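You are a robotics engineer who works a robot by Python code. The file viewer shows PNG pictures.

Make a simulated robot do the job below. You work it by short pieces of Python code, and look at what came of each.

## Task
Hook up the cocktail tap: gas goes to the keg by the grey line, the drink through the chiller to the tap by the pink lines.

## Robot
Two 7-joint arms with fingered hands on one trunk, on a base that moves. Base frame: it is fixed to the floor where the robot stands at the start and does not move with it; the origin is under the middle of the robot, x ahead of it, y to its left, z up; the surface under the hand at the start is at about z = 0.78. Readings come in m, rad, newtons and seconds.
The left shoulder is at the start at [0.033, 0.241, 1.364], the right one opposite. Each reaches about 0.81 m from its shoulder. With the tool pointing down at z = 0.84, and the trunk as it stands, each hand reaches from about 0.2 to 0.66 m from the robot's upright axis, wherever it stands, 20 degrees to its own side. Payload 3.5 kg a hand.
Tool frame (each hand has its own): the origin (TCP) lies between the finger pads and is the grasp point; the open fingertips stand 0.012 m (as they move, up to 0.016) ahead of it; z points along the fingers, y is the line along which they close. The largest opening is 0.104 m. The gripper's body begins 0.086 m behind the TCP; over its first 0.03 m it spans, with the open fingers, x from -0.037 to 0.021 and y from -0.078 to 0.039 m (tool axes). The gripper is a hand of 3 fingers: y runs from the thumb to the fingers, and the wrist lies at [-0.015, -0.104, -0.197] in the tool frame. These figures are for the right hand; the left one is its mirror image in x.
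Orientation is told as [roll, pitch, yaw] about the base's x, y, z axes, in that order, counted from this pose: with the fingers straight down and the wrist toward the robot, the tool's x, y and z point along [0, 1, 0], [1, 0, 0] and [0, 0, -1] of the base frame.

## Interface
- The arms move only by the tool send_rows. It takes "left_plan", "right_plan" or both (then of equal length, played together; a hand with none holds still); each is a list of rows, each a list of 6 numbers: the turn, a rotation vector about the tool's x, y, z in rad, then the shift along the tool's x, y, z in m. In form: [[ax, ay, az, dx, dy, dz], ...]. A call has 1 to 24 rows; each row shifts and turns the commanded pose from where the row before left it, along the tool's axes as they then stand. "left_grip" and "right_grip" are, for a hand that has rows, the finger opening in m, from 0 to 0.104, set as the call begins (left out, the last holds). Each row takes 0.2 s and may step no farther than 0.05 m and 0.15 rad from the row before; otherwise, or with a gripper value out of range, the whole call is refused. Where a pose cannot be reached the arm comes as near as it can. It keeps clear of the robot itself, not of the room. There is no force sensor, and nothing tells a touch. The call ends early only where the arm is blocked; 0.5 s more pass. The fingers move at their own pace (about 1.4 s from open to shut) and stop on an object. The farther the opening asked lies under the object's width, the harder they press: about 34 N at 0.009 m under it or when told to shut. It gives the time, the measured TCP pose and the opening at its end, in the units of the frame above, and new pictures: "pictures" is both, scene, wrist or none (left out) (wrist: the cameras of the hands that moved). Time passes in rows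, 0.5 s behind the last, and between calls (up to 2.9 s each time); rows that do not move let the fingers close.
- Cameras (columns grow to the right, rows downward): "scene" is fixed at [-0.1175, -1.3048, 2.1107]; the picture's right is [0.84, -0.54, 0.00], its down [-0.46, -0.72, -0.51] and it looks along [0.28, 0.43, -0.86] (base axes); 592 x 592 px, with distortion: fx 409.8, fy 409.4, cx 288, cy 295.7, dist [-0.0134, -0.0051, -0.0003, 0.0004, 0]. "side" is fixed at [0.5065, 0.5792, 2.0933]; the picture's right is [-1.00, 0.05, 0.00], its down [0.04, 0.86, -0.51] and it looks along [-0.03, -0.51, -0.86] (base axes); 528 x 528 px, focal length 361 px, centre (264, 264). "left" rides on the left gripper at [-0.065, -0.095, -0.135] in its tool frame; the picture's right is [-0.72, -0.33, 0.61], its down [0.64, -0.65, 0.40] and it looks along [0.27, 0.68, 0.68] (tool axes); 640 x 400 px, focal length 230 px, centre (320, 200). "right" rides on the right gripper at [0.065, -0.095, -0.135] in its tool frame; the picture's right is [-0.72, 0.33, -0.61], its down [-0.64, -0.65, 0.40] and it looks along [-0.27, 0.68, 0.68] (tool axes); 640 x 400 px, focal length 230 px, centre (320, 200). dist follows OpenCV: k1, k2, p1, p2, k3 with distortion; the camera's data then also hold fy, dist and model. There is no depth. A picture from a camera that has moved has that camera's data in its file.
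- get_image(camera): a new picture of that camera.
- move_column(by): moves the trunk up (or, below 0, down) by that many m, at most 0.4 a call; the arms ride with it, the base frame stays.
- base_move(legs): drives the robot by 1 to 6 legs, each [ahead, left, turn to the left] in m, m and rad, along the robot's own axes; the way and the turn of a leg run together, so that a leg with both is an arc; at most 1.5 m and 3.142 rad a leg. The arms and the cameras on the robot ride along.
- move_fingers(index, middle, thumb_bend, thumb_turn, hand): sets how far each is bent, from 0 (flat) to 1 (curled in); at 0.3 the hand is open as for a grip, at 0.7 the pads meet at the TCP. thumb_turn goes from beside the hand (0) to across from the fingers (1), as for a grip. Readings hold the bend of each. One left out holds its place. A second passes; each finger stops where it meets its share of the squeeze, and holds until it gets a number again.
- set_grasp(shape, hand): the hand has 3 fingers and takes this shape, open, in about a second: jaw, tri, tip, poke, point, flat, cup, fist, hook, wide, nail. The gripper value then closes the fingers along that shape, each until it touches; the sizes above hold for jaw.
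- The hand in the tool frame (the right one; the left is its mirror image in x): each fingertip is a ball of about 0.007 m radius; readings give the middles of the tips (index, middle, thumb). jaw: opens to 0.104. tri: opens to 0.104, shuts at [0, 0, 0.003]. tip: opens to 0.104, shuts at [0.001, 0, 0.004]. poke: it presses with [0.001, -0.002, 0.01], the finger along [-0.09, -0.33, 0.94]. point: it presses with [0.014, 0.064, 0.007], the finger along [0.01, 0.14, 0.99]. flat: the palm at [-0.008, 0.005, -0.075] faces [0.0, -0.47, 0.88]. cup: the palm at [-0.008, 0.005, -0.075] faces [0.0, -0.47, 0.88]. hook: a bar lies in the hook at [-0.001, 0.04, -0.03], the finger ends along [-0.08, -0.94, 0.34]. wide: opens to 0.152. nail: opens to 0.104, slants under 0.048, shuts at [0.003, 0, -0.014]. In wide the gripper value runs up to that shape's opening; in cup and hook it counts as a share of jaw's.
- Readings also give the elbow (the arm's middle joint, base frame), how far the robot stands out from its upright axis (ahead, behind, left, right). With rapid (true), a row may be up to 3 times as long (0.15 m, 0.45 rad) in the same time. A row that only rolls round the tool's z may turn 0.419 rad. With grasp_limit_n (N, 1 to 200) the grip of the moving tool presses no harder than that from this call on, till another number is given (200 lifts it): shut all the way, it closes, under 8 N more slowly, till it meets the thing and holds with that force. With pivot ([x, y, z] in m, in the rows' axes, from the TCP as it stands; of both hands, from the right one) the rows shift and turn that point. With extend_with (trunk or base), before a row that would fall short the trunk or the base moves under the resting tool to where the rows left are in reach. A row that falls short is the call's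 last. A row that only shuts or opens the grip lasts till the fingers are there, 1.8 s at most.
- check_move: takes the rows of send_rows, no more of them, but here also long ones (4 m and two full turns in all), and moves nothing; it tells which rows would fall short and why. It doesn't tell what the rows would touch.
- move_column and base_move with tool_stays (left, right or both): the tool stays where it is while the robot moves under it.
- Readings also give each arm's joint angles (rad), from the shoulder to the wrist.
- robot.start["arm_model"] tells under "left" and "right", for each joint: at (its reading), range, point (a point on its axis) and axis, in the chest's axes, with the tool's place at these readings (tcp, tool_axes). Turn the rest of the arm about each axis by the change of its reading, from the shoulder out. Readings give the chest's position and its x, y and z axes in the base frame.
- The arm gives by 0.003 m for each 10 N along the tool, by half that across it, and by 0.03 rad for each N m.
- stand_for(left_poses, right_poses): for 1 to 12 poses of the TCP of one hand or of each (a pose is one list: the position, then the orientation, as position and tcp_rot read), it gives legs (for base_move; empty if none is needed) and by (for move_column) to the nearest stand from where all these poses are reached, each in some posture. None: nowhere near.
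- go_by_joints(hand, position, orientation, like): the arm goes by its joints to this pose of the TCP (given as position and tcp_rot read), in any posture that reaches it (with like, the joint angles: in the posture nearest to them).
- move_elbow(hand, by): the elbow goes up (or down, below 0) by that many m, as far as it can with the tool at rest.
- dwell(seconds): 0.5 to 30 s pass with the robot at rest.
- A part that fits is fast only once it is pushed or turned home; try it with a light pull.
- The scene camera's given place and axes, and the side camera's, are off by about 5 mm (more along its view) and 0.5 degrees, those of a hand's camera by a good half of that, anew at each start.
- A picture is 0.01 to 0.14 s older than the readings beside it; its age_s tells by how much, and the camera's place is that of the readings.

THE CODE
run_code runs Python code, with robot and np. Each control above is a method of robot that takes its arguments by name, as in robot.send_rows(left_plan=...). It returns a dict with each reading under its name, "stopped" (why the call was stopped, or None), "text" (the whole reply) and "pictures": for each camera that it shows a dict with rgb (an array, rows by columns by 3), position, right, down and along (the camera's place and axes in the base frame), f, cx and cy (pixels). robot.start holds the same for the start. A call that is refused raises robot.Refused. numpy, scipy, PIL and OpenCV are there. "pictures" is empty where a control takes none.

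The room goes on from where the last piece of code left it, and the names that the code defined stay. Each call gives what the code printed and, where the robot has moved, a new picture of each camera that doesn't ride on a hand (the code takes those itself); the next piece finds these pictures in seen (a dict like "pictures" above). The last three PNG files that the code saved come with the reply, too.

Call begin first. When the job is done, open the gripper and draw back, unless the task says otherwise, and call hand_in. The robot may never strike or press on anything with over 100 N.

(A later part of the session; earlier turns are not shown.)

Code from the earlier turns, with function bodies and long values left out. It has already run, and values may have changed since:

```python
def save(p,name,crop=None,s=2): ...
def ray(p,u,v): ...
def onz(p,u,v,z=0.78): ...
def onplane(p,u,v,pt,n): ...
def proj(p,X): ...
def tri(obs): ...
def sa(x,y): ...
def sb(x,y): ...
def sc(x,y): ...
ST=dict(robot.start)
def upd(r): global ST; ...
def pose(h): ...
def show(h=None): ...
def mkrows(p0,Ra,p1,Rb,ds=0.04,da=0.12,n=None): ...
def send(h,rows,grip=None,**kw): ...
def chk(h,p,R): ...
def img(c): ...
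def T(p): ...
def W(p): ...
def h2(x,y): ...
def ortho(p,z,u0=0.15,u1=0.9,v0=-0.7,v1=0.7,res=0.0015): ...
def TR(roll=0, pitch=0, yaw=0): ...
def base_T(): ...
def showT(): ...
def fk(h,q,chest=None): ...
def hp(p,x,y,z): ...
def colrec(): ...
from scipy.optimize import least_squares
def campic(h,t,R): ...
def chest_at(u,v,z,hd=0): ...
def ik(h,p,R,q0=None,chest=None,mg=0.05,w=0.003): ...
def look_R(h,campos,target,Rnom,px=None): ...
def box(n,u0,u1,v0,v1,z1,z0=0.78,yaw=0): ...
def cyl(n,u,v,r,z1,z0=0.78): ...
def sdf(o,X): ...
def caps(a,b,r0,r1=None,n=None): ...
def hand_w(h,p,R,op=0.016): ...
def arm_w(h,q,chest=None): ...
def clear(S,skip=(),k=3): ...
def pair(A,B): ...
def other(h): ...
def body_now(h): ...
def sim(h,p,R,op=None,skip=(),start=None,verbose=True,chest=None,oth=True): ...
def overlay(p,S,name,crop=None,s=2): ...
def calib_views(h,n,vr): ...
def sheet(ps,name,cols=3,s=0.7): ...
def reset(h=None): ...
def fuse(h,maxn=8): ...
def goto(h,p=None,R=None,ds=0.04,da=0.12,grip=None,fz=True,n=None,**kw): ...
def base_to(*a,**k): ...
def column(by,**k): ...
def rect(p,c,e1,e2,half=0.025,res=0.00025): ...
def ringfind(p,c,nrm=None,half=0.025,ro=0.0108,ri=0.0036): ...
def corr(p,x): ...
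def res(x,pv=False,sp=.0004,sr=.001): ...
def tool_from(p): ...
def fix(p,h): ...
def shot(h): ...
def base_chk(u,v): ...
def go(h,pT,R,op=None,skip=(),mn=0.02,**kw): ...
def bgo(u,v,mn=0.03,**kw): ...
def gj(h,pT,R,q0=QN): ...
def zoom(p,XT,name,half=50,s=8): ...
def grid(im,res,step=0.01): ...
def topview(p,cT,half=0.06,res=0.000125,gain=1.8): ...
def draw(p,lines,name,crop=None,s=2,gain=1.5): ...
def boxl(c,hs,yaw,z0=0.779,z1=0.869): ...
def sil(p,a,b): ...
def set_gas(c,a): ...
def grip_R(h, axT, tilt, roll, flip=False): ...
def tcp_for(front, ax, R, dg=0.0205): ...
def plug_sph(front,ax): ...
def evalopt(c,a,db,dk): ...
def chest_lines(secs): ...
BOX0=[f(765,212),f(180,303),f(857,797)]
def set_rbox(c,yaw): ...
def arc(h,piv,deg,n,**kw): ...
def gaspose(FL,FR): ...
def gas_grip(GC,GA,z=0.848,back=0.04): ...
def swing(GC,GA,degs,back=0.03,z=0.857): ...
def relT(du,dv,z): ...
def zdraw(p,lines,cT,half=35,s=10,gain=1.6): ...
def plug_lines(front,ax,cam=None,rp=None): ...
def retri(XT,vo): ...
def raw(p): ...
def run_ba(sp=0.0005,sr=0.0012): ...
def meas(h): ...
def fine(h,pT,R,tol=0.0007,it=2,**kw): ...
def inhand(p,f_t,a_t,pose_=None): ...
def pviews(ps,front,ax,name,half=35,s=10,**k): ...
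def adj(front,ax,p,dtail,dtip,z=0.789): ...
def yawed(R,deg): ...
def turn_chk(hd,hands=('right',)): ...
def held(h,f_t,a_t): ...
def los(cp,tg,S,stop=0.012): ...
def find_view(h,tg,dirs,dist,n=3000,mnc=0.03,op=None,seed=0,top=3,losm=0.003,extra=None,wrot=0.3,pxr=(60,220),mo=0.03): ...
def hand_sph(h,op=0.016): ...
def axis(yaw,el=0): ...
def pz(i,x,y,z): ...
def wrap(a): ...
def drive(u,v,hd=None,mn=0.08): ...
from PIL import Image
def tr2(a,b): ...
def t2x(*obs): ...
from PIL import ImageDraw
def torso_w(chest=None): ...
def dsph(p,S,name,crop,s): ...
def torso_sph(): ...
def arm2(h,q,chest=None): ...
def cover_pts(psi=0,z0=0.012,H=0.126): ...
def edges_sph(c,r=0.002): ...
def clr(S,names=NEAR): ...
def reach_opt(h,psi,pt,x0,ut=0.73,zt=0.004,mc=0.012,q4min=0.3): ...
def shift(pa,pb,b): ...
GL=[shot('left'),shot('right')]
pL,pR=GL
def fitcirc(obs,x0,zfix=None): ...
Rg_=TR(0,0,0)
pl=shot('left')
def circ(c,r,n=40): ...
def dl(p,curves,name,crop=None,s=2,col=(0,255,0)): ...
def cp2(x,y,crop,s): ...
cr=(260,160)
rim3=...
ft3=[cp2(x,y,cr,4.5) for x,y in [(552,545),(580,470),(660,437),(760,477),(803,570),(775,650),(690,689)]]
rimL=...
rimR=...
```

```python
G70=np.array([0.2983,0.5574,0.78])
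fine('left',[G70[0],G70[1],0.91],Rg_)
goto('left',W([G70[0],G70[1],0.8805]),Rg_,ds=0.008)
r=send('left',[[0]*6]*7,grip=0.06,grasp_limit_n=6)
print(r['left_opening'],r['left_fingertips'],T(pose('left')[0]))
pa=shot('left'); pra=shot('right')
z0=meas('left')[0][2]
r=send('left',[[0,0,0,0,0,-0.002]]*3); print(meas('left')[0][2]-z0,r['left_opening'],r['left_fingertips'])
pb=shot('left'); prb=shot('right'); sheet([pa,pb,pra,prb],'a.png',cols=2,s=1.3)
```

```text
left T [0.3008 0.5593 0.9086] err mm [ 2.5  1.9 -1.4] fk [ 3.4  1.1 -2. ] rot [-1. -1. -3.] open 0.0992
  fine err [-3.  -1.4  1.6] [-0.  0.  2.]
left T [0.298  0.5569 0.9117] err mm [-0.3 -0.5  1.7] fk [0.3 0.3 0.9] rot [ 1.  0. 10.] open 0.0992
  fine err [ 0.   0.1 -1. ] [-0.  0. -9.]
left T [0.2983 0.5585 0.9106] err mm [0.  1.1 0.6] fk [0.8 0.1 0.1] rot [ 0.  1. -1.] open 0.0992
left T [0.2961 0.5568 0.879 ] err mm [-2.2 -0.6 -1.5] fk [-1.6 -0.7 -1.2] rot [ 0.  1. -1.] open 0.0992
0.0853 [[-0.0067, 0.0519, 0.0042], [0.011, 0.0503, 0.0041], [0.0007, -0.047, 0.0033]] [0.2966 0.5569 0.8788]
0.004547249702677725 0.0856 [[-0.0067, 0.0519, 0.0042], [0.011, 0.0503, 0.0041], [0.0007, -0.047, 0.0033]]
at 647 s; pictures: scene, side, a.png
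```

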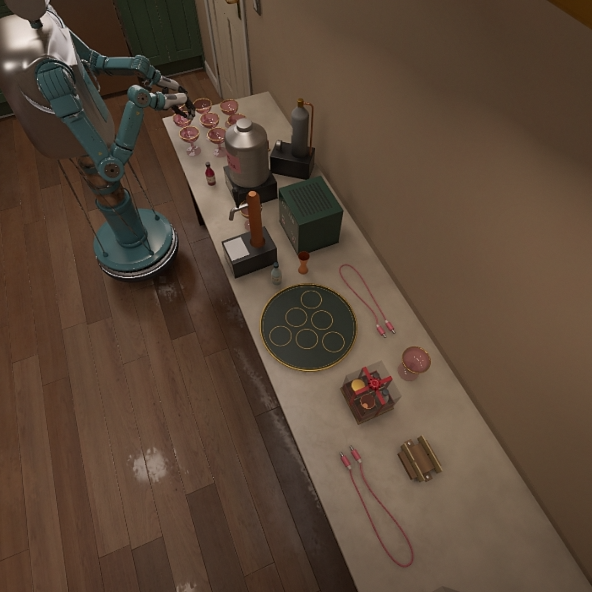

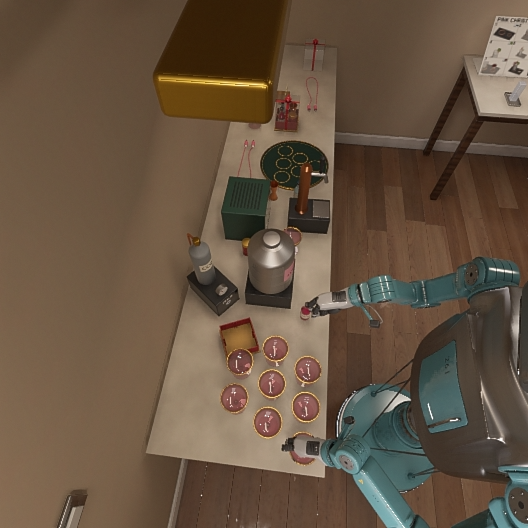

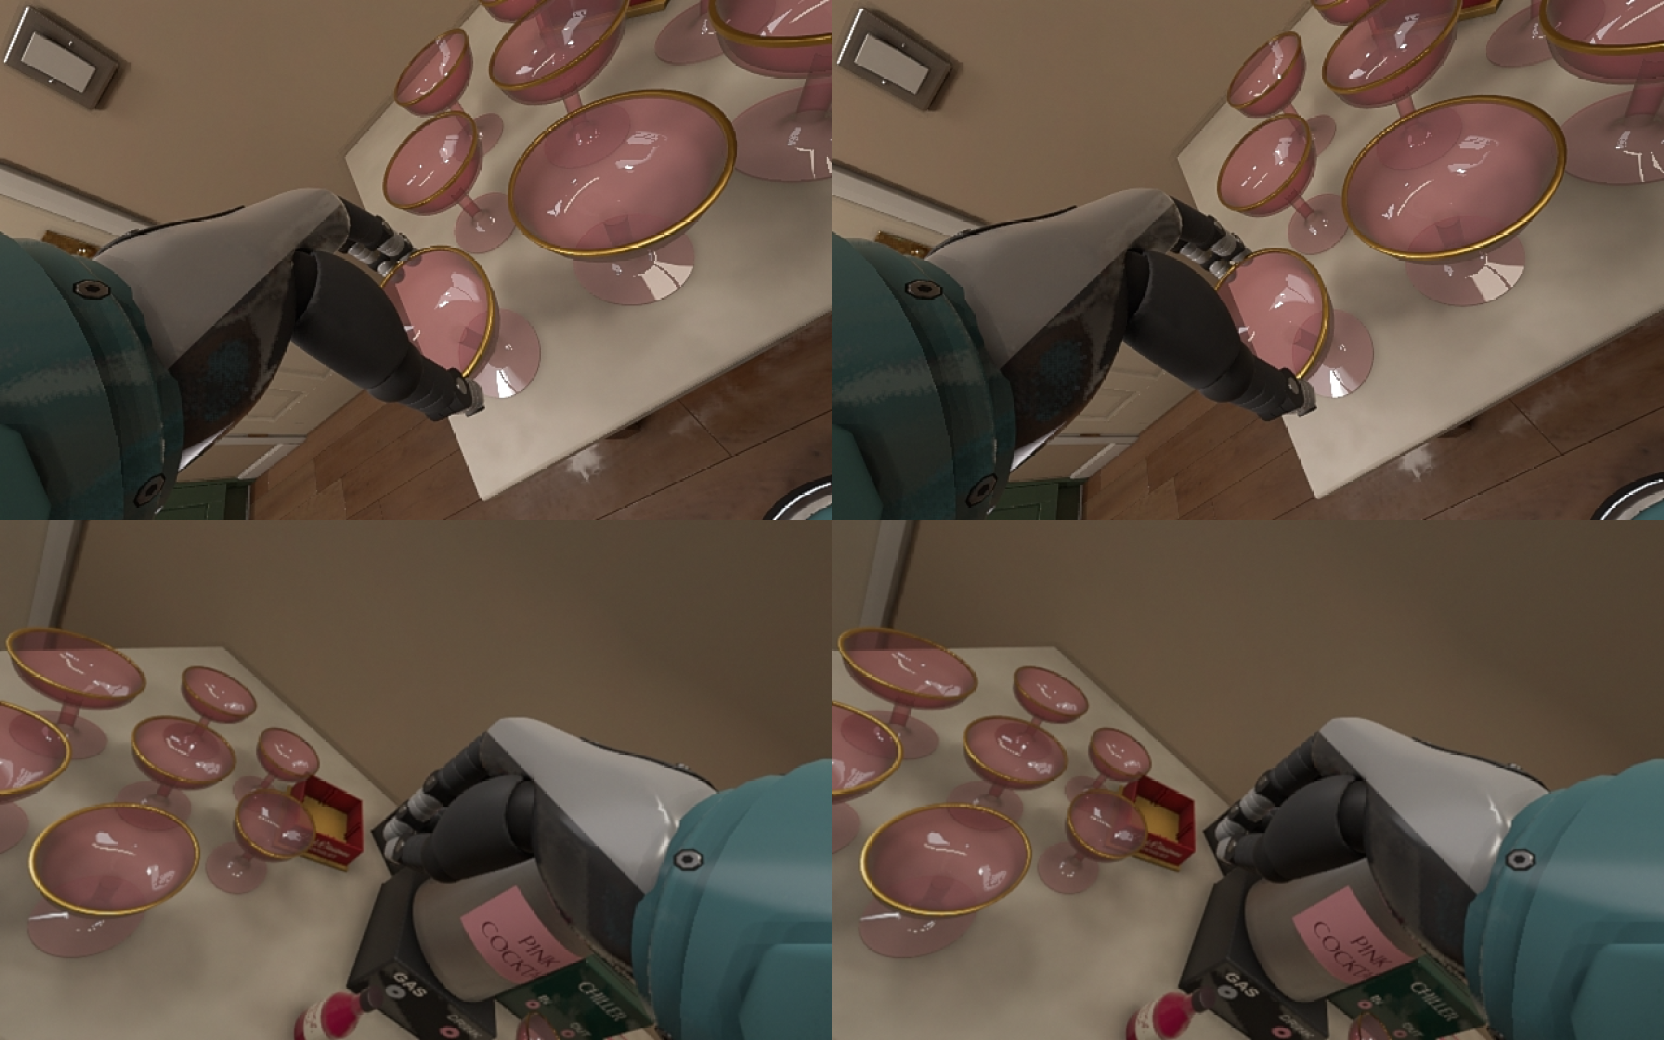

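```python
cs=[circ([G70[0],G70[1],0.885],0.044),circ([G70[0],G70[1],0.782],0.0347)]
dl(pa,cs,'a.png',(280,170,430,320),6); dl(pb,cs,'b.png',(280,170,430,320),6)
print(shift(pa,pb,(335,185,390,260)), shift(pa,pb,(375,235,420,312)))
```

```text
((1.970486046379584, 1.4942416697107461), 0.9218862119250827) ((1.5445524502453694, -0.2670224007711255), 1.0575366175174714)
at 647 s; pictures: a.png, b.png
```

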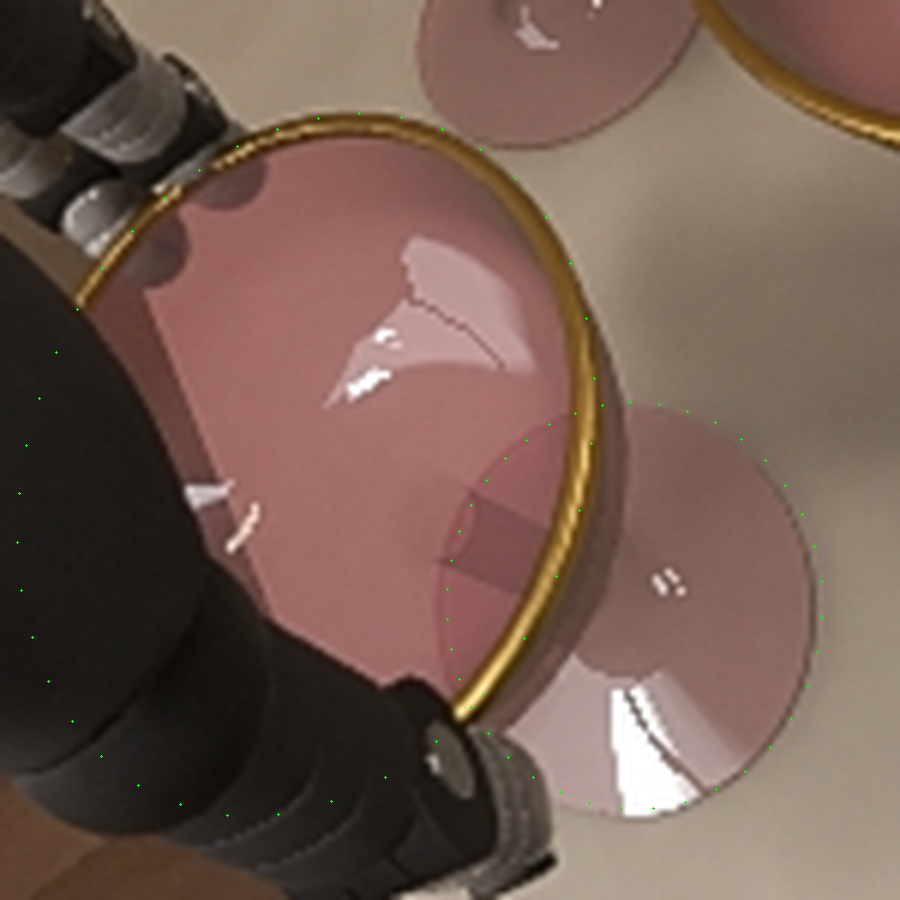

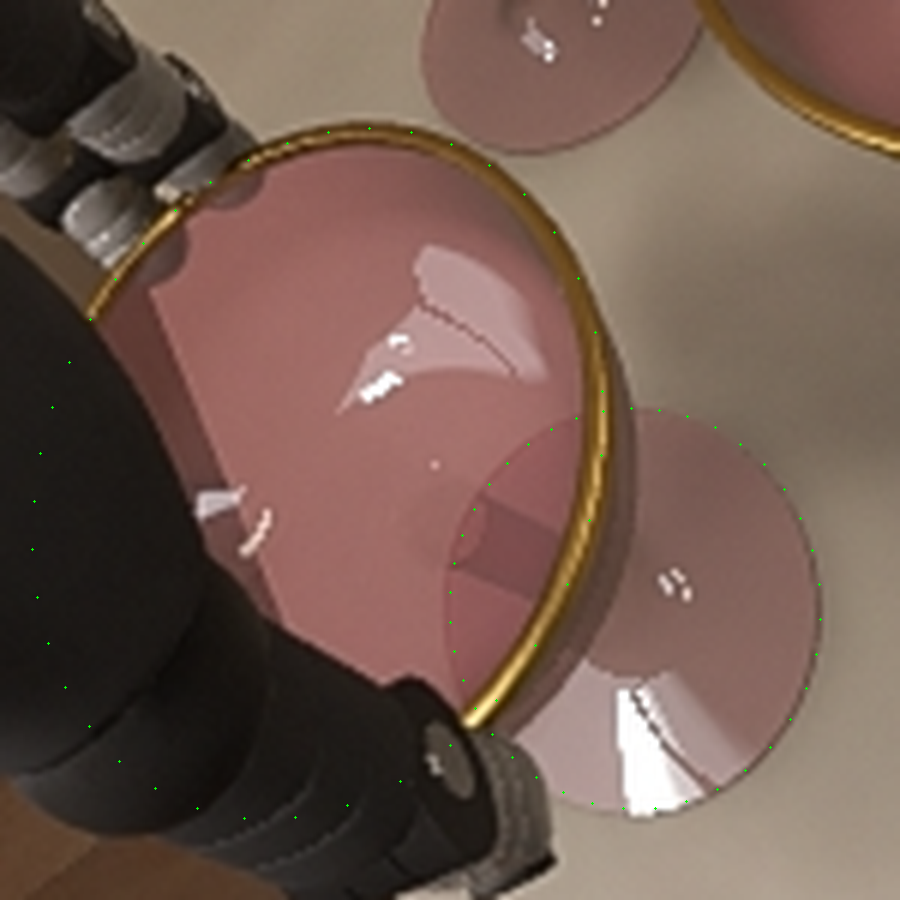

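```python
r=send('left',[[0]*6]*4,grip=0.0,grasp_limit_n=8); print(meas('left')[0][2]-z0,r['left_opening'],r['left_fingertips'])
r=send('left',[[0,0,0,0,0,-0.0015]]*2); print(meas('left')[0][2]-z0,r['left_opening'],r['left_fingertips'])
pb=shot('left'); dl(pb,cs,'b.png',(280,170,430,320),6)
r=send('left',[[0]*6]*3,grip=0.104); print(meas('left')[0][2]-z0,r['left_opening'])
reset()
```

```text
0.005248098686163938 0.0857 [[-0.0063, 0.0514, 0.0035], [0.011, 0.0503, 0.0041], [-0.0004, -0.0474, 0.0038]]
0.007425945911208154 0.0861 [[-0.0063, 0.0514, 0.0035], [0.011, 0.0503, 0.0041], [-0.0004, -0.0474, 0.0038]]
0.010971053281538135 0.101
at 650 s; pictures: scene, side, b.png
```

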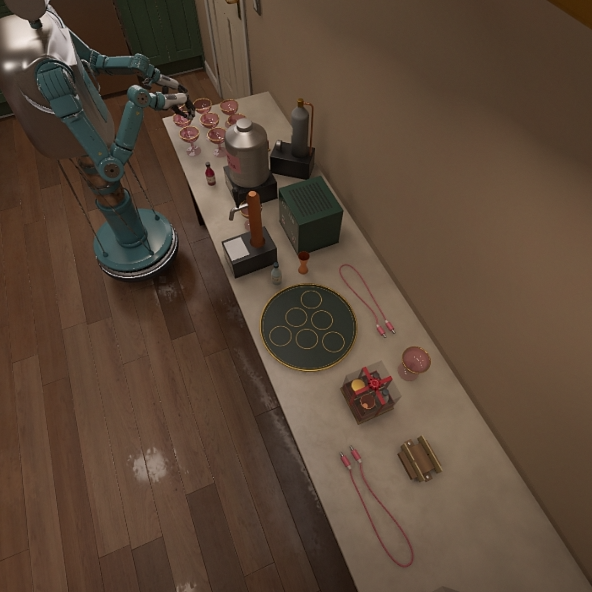

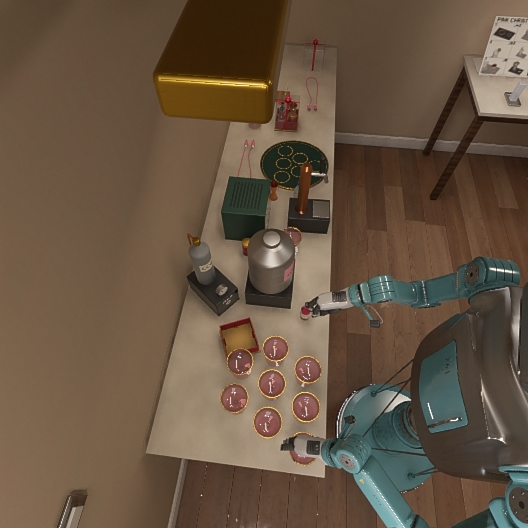

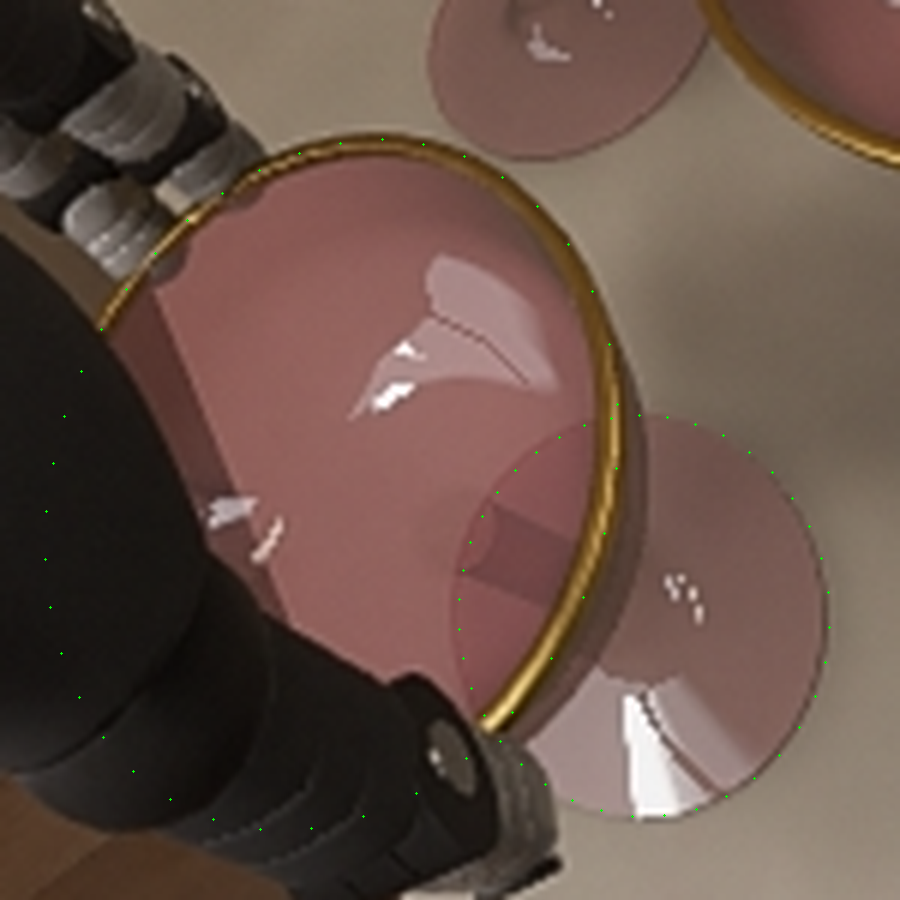

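```python
goto('left',W([G70[0],G70[1],0.96]),Rg_)
go('left',relT(0.45,0.2,1.05),TR(0,-20,-5),op=0.016)
cyl('g7',0.298,0.5574,0.046,0.887)
column(0.0) if False else None
drive(-0.26,0.35)
drive(-0.26,0.0,0)
drive(-0.17,0.0,0,mn=0.03)
robot.dwell(seconds=0.5)
GM=[shot('left'),shot('right')]
save(GM[0],'a.png'); save(GM[1],'b.png'); showT()
```

```text
left T [0.2986 0.5557 0.9598] err mm [ 0.3 -1.7 -0.2] fk [ 1.2 -2.7  0.3] rot [-0.  1.  1.] open 0.1009
sim left ikerr 0.0000 [(0.0766, 'h:g7'), (0.1078, 'h:g6'), (0.1108, 'h:g5'), (0.194, 'a:g7')] other 0.208 q [ 0.32  0.7  -0.51  2.39  0.15 -1.37  0.77]
left T [0.3052 0.5964 1.0505] err mm [0.6 0.3 0.5] fk [2.3 0.1 0.5] rot [ 1. -2. -5.] open 0.0302
base path (0.1444, 'g7')
None
base [-0.2684  0.3492] 0.2291831180523295
base path (0.1517, 'g2')
None
turn (0.1522, 'spout')
None
base [-0.2612  0.0032] -0.2291831180523279
base path (0.1244, 'spout')
None
base [-0.1691 -0.002 ] 0.05729577951308237
left T [0.2829 0.2007 1.0502] rpy [ -0.1 -20.1  -5.4] open 0.0165 q [0.326, 0.717, -0.511, 2.384, 0.155, -1.356, 0.773] elb [-0.0405  0.4249  1.0848]
right T [ 0.2795 -0.2     1.0517] rpy [  0.4 -20.2   4.9] open 0.0 q [0.138, 0.319, -0.197, 2.403, 0.105, -1.419, 0.316] elb [-0.0773 -0.3294  1.0211]
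base (array([-0.1691, -0.002 ]), 0.0010000000000000009) chest [-0.1467  0.0001  1.3074] t 658.8
at 659 s; pictures: scene, side, a.png, b.png
```

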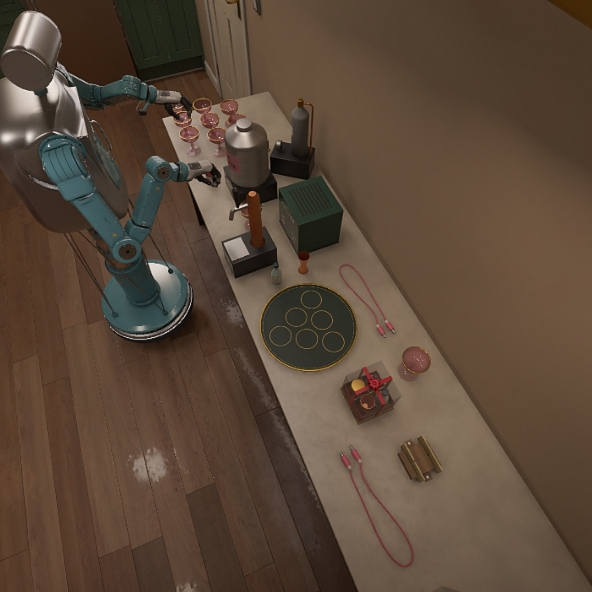

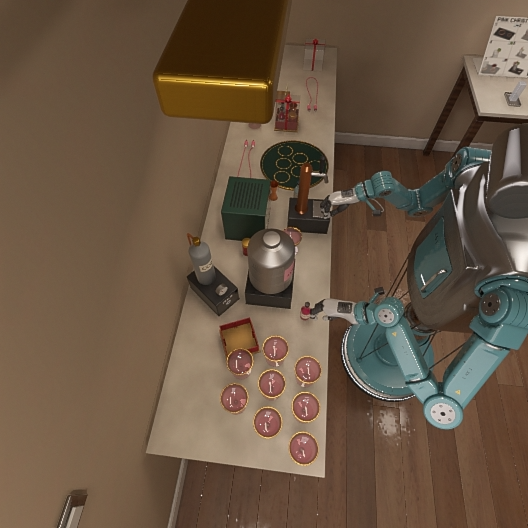

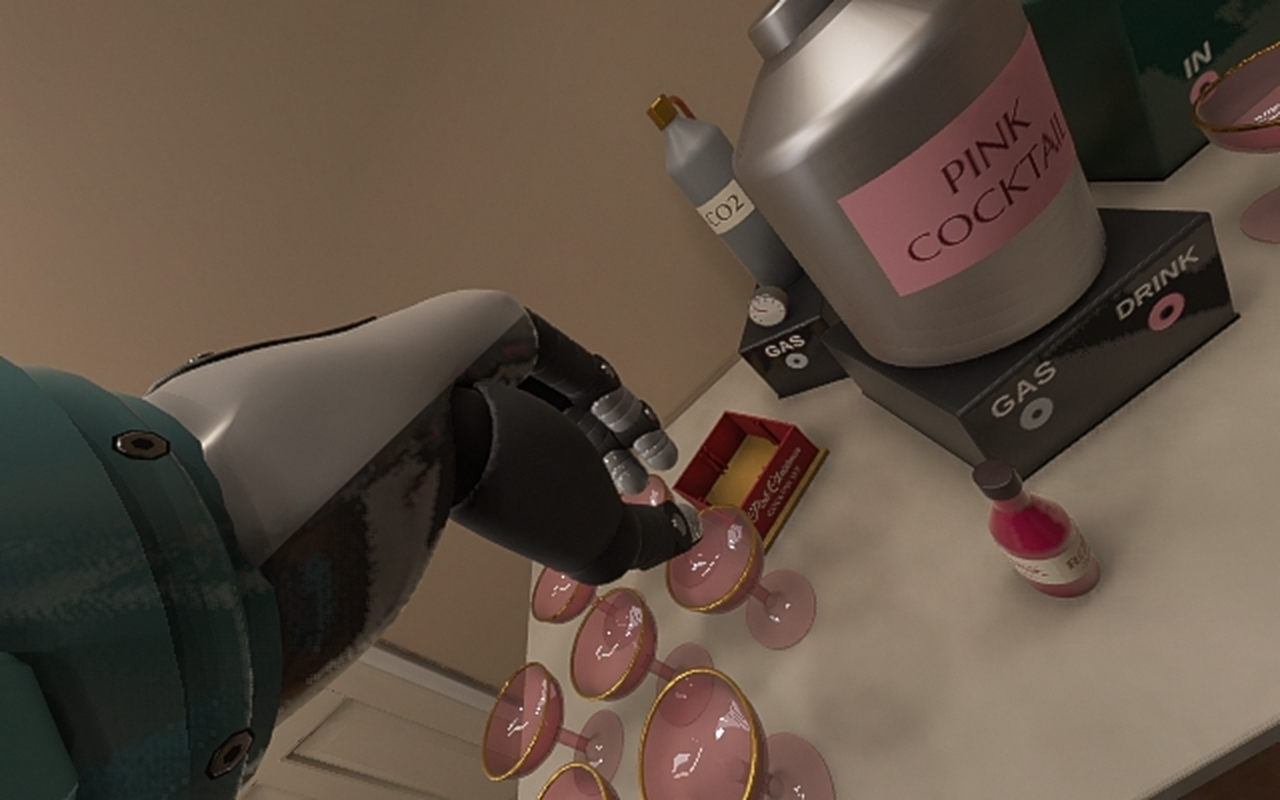

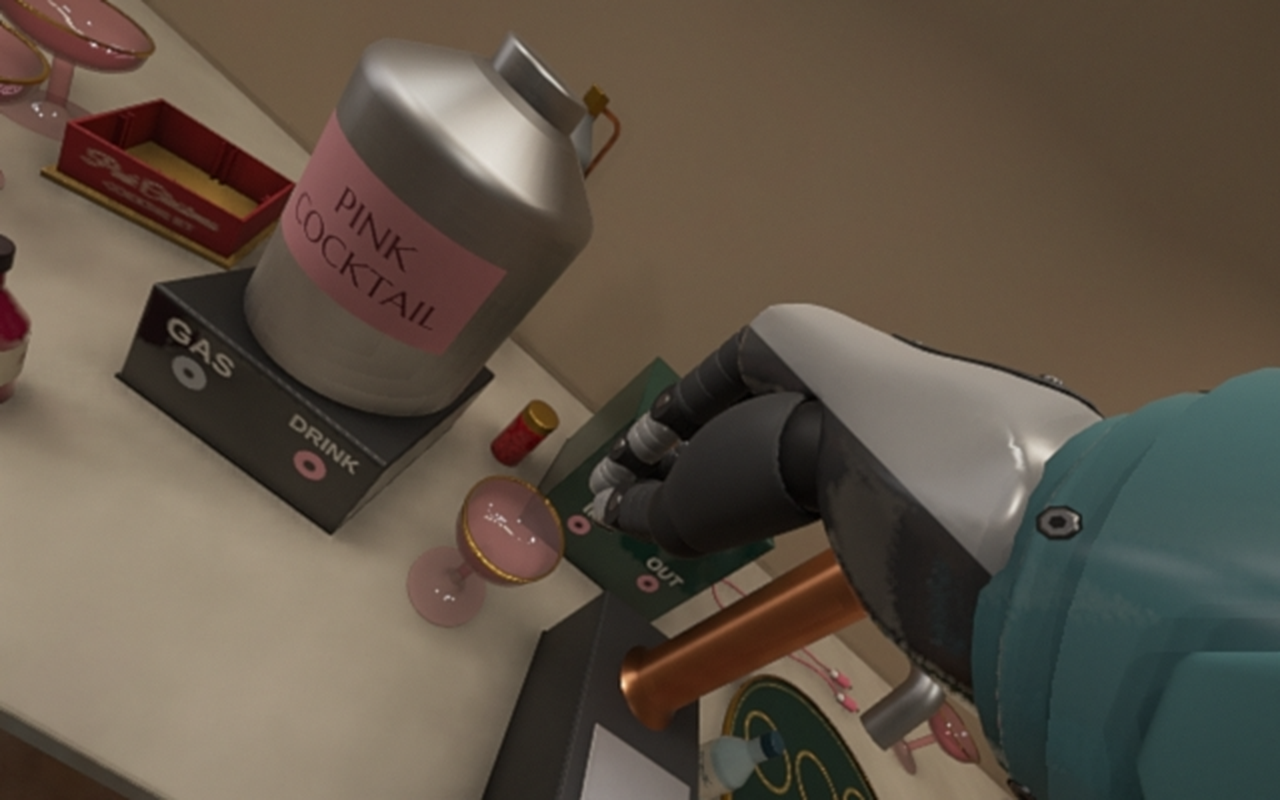

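```python
pL,pR=GM
rimM=[(463,520),(475,488),(500,478),(540,493),(561,530),(552,570),(520,582),(485,565)]
ftM=[(406,585),(418,557),(440,547),(486,590),(472,618),(447,626),(418,613)]
a=fitcirc([(pR,rimM)],[0.39,-0.21,0.044,0.885],0.885); b=fitcirc([(pR,ftM)],[0.39,-0.21,0.035,0.783],0.782); print(a,b)
gm=(a[0][:2]+b[0][:2])/2
cyl('glassM',gm[0],gm[1],0.046,0.887)
drive(-0.12,0.0,mn=0.03)
go('right',[gm[0],gm[1],0.96],TR(0,0,0),op=0.104)
robot.dwell(seconds=0.5)
pr=shot('right')
dl(pr,[circ([*gm,0.885],0.044),circ([*gm,0.782],0.0347)],'a.png',(160,180,380,360),5)
```

```text
(array([ 0.3955, -0.2133,  0.0442,  0.885 ]), np.float64(0.0017)) (array([ 0.3975, -0.213 ,  0.0353,  0.783 ]), np.float64(0.0008))
base path (0.1051, 'keg')
None
base [-0.12    0.0034] -0.17188733853924712
sim right ikerr 0.0000 [(0.042, 'h:chil'), (0.063, 'h:glassM'), (0.0767, 'a:spout'), (0.0827, 'h:keg')] other 0.243 q [ 0.42  0.24 -0.24  1.83  0.15 -1.49  0.29]
right T [ 0.3938 -0.2118  0.9566] err mm [-2.7  1.3 -3.4] fk [-4.   0.8 -4.4] rot [4. 0. 2.] open 0.1018
at 662 s; pictures: scene, side, a.png
```

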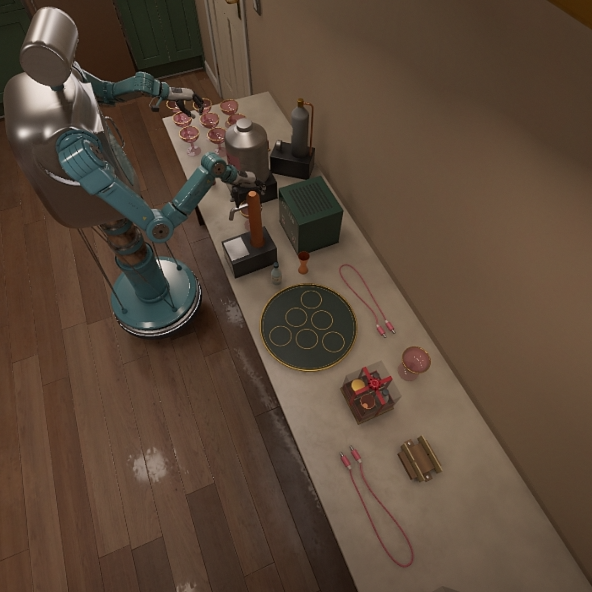

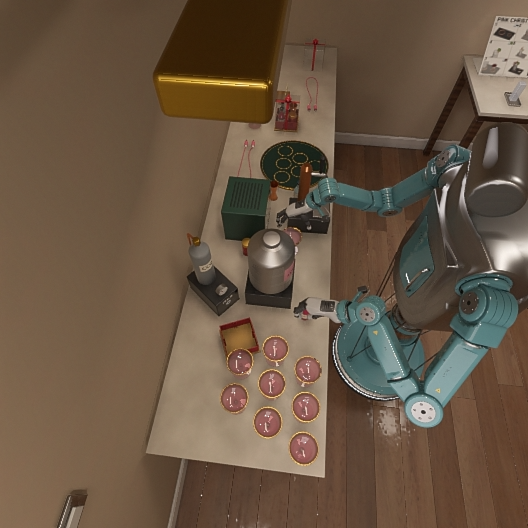

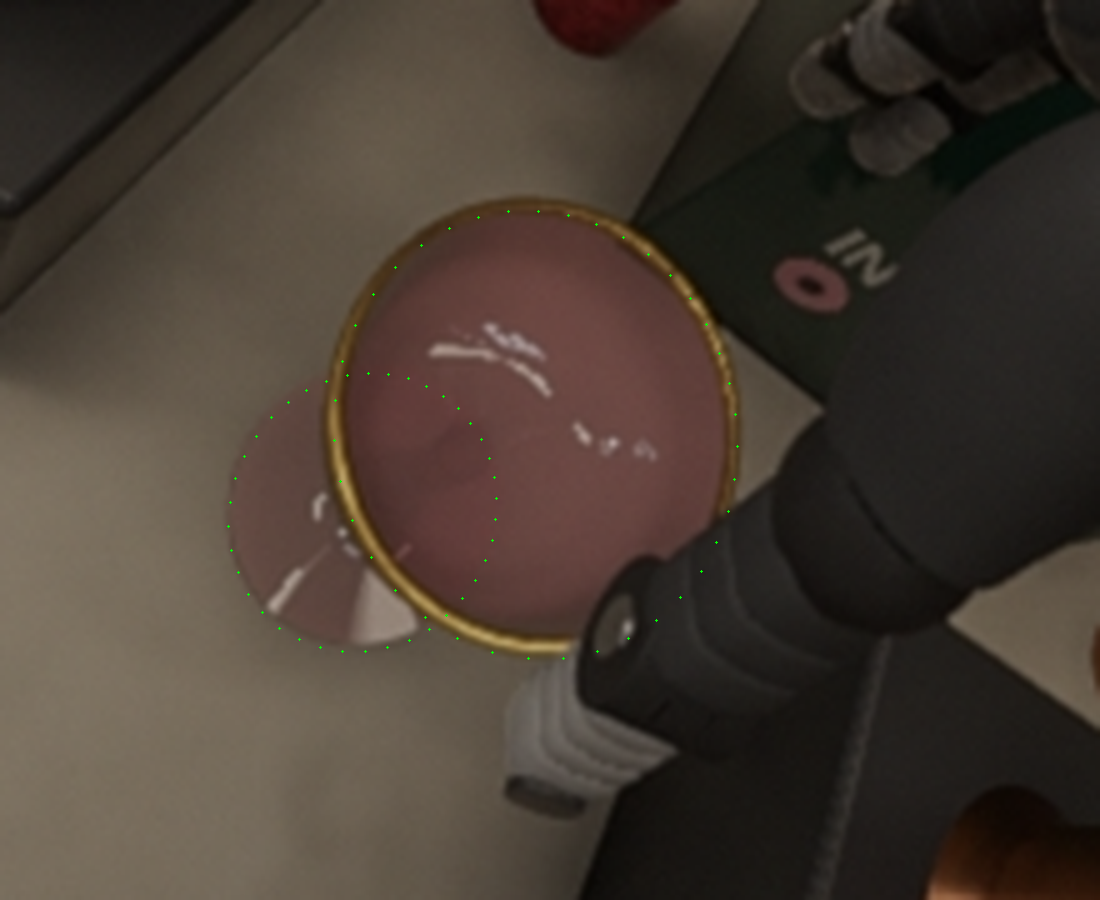

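```python
rim4=[cp2(x,y,(160,180),5) for x,y in [(333,430),(355,320),(430,235),(530,204),(630,237),(705,320),(734,430),(726,510),(540,646),(440,617),(365,540)]]
a=fitcirc([(pr,rim4)],[0.39,-0.21,0.044,0.885],0.885); print(a)
GM0=np.array([a[0][0],a[0][1],0.78])
fine('right',[GM0[0],GM0[1],0.91],Rg_)
goto('right',W([GM0[0],GM0[1],0.8795]),Rg_,ds=0.008)
r=send('right',[[0]*6]*7,grip=0.06,grasp_limit_n=6)
print(r['right_opening'],r['right_fingertips'],T(pose('right')[0]))
pa=shot('right')
z0=meas('right')[0][2]
r=send('right',[[0,0,0,0,0,-0.002]]*3); print(meas('right')[0][2]-z0,r['right_opening'],r['right_fingertips'])
pb=shot('right')
cs=[circ([GM0[0],GM0[1],0.885],0.044),circ([GM0[0],GM0[1],0.782],0.0347)]
dl(pa,cs,'a.png',(210,170,360,320),6); dl(pb,cs,'b.png',(210,170,360,320),6)
print(shift(pa,pb,(250,185,305,260)))
```

```text
(array([ 0.3976, -0.2125,  0.0438,  0.885 ]), np.float64(0.0006))
right T [ 0.3954 -0.2144  0.9129] err mm [-2.2 -1.9  2.9] fk [-2.2 -0.7  1.8] rot [ 3. -4. -1.] open 0.1018
  fine err [ 2.7  1.4 -2.2] [-4.  4.  0.]
right T [ 0.3992 -0.2136  0.9109] err mm [ 1.6 -1.1  0.9] fk [ 0.3 -0.3 -0.2] rot [-5.  2.  0.] open 0.1018
  fine err [-0.1  0.8 -0.4] [ 5. -0.  0.]
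right T [ 0.3982 -0.2113  0.9111] err mm [0.6 1.2 1.1] fk [ 0.7  1.4 -0.1] rot [-5.  2.  0.] open 0.1018
right T [ 0.4013 -0.2112  0.8804] err mm [3.7 1.3 0.9] fk [ 3.4  1.9 -0.9] rot [-5.  2.  1.] open 0.1018
0.0818 [[0.0059, 0.0477, 0.0038], [-0.0116, 0.0475, 0.0046], [-0.0008, -0.0496, 0.0028]] [ 0.4013 -0.2112  0.8803]
0.004477613950706005 0.0818 [[0.0059, 0.0477, 0.0038], [-0.0116, 0.0475, 0.0046], [-0.0008, -0.0496, 0.0028]]
((0.3991089014565077, 0.5410003675506019), 0.9971462478637695)
at 669 s; pictures: scene, side, a.png, b.png
```

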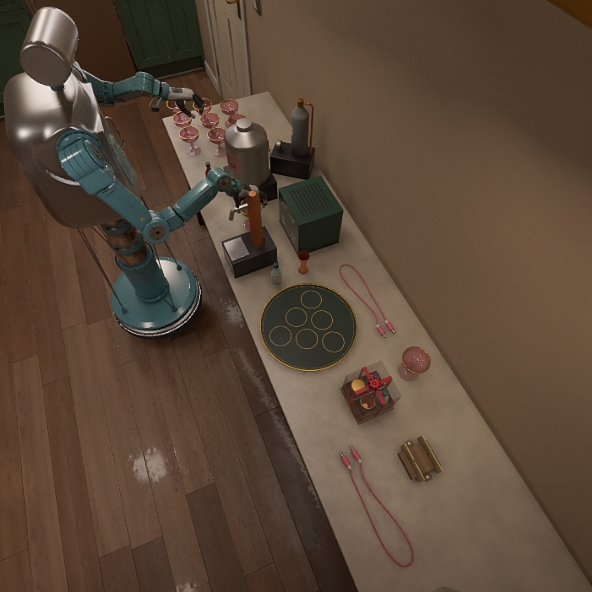

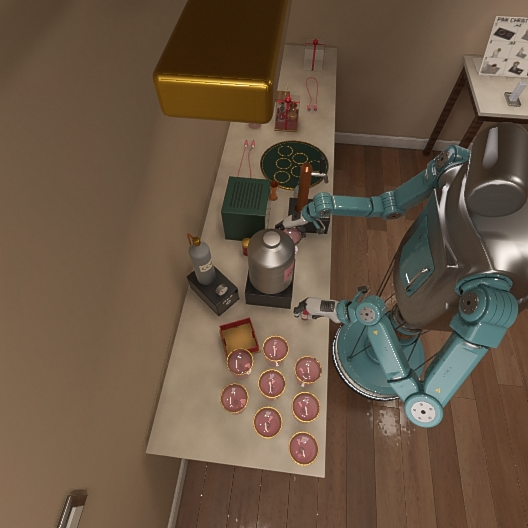

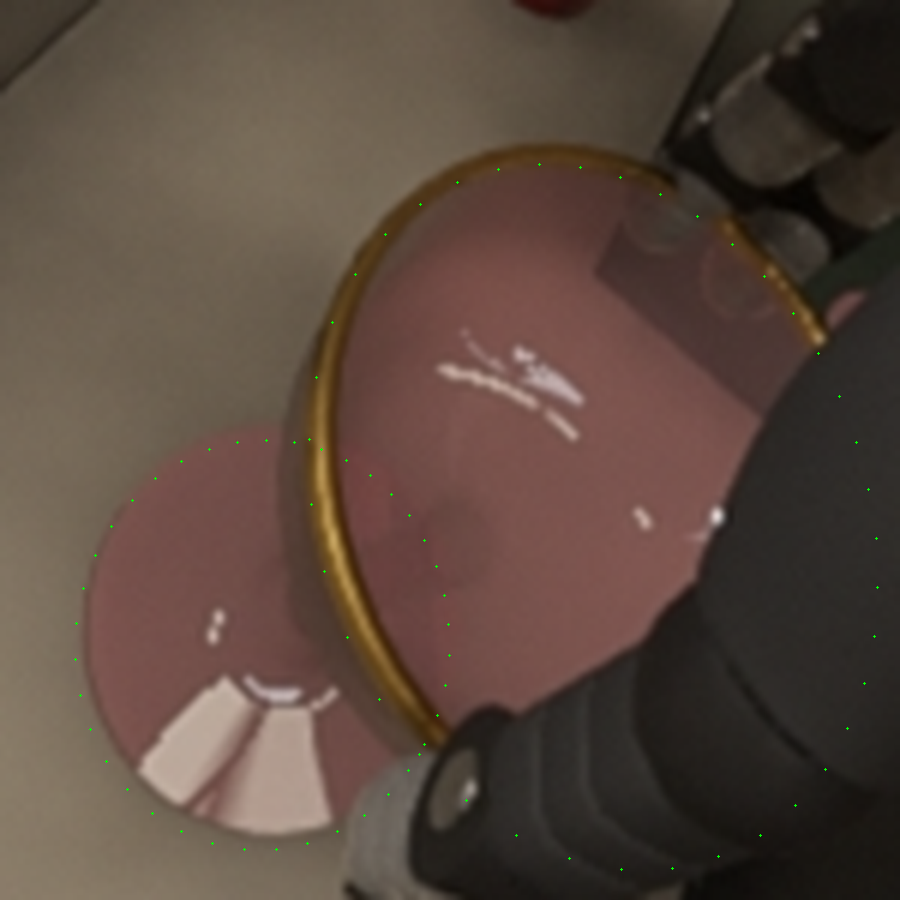

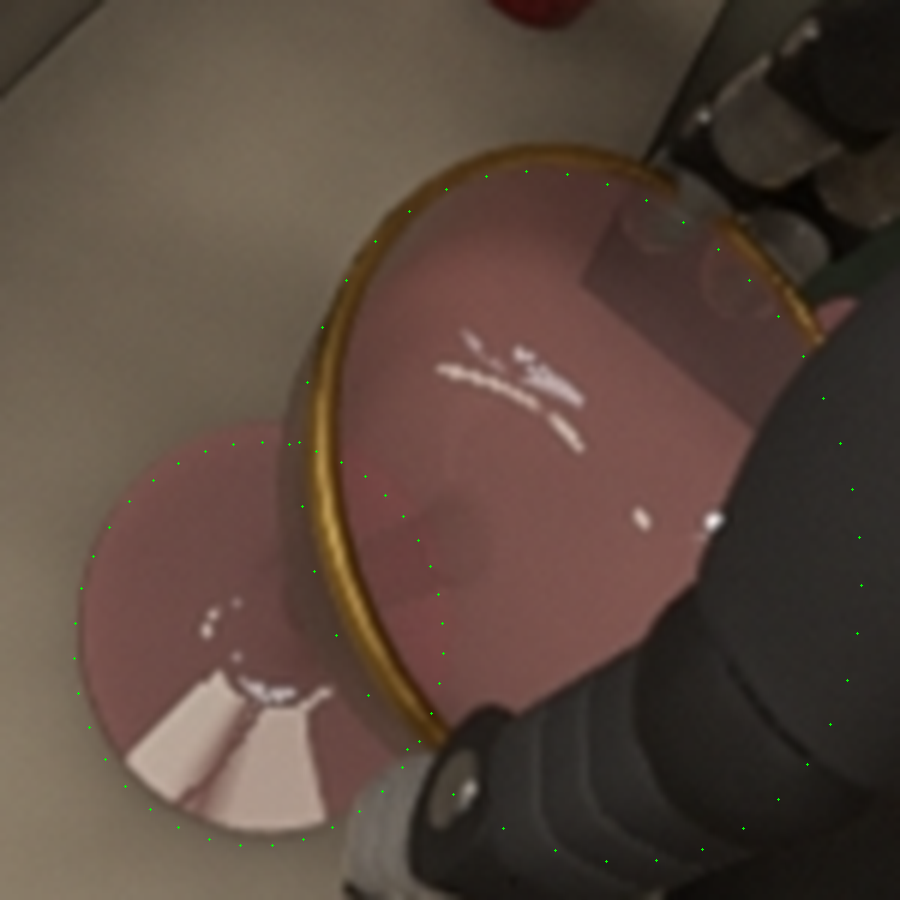

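```python
r=send('right',[[0,0,0,0,-0.001,0.002]]*3); print(T(pose('right')[0]),meas('right')[0][2]-z0)
r=send('right',[[0]*6]*3,grip=0.104); reset()
goto('right',W([GM0[0],GM0[1],0.96]),Rg_,ds=0.02)
robot.dwell(seconds=0.5)
pr=shot('right'); dl(pr,cs,'a.png',(160,180,380,360),4)
go('right',relT(0.42,-0.2,1.05),TR(0,-20,5),op=0.016)
```

```text
[ 0.3983 -0.2098  0.8803] 0.0005571104949758654
right T [ 0.3954 -0.2109  0.9607] err mm [-2.2  1.6  0.7] fk [-2.3  0.5 -0.8] rot [ 7.  3. -2.] open 0.0971
sim right ikerr 0.0000 [(0.0833, 'h:glassM'), (0.0881, 'h:keg'), (0.0906, 'a:spout'), (0.0956, 'h:spout')] other 0.240 q [ 0.06  0.32 -0.2   2.49  0.07 -1.44  0.32]
right T [ 0.3031 -0.1978  1.0486] err mm [ 3.5  0.  -1.4] fk [ 3.9  0.8 -1.5] rot [ 3. -2.  5.] open 0.0219
at 680 s; pictures: scene, side, a.png
```

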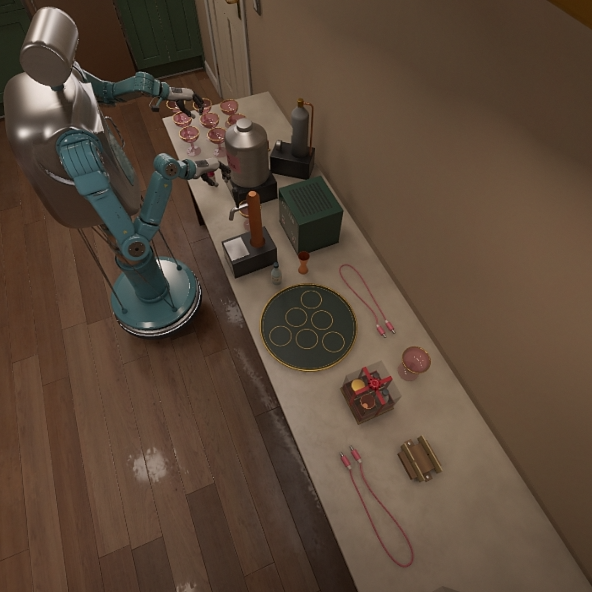

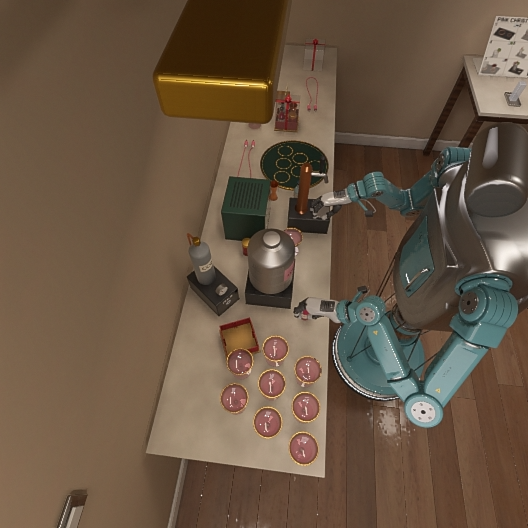

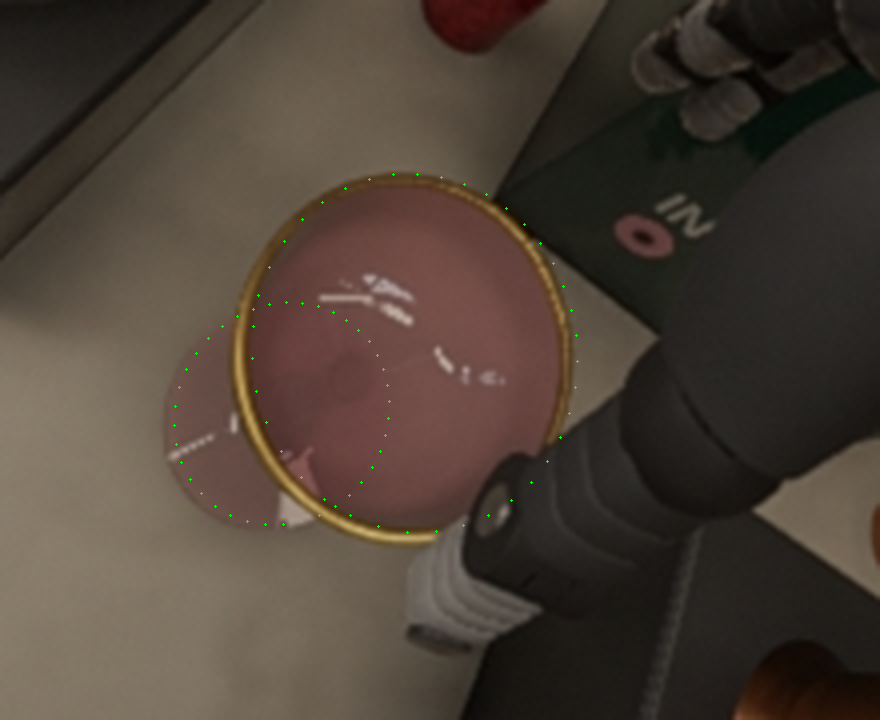

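```python
pL,pR=GM
save(pR,'a.png',(10,35,160,145),8); save(pL,'b.png',(325,195,425,285),10)
print(t2x((pL,796,425),(pR,243,222)), t2x((pL,829,451),(pR,228,265)))
print([hp(pR,x,y,0.834).round(4) for x,y in [(68,123),(160,101),(243,222)]],[hp(pL,x,y,0.834).round(4) for x,y in [(727,412),(796,425),(674,490)]])
print(hp(pR,42,173,0.782),hp(pR,228,266,0.782))
print(BOX0)
```

```text
(array([0.5214, 0.1402, 0.8339]), [array([-0.1, -0.1]), array([-0.2,  0.1])]) (array([0.5165, 0.1341, 0.7859]), [array([-0.6, -0.7]), array([-0.9,  0.5])])
[array([0.476 , 0.2474, 0.834 ]), array([0.5781, 0.2908, 0.834 ]), array([0.5218, 0.1404, 0.834 ])] [array([0.6244, 0.1876, 0.834 ]), array([0.5208, 0.1402, 0.834 ]), array([0.5772, 0.2934, 0.834 ])]
[0.4699 0.2511 0.782 ] [0.5222 0.137  0.782 ]
[array([0.6276, 0.117 , 0.834 ]), array([0.6094, 0.234 , 0.834 ]), array([0.5106, 0.0986, 0.834 ])]
at 680 s; pictures: a.png, b.png
```

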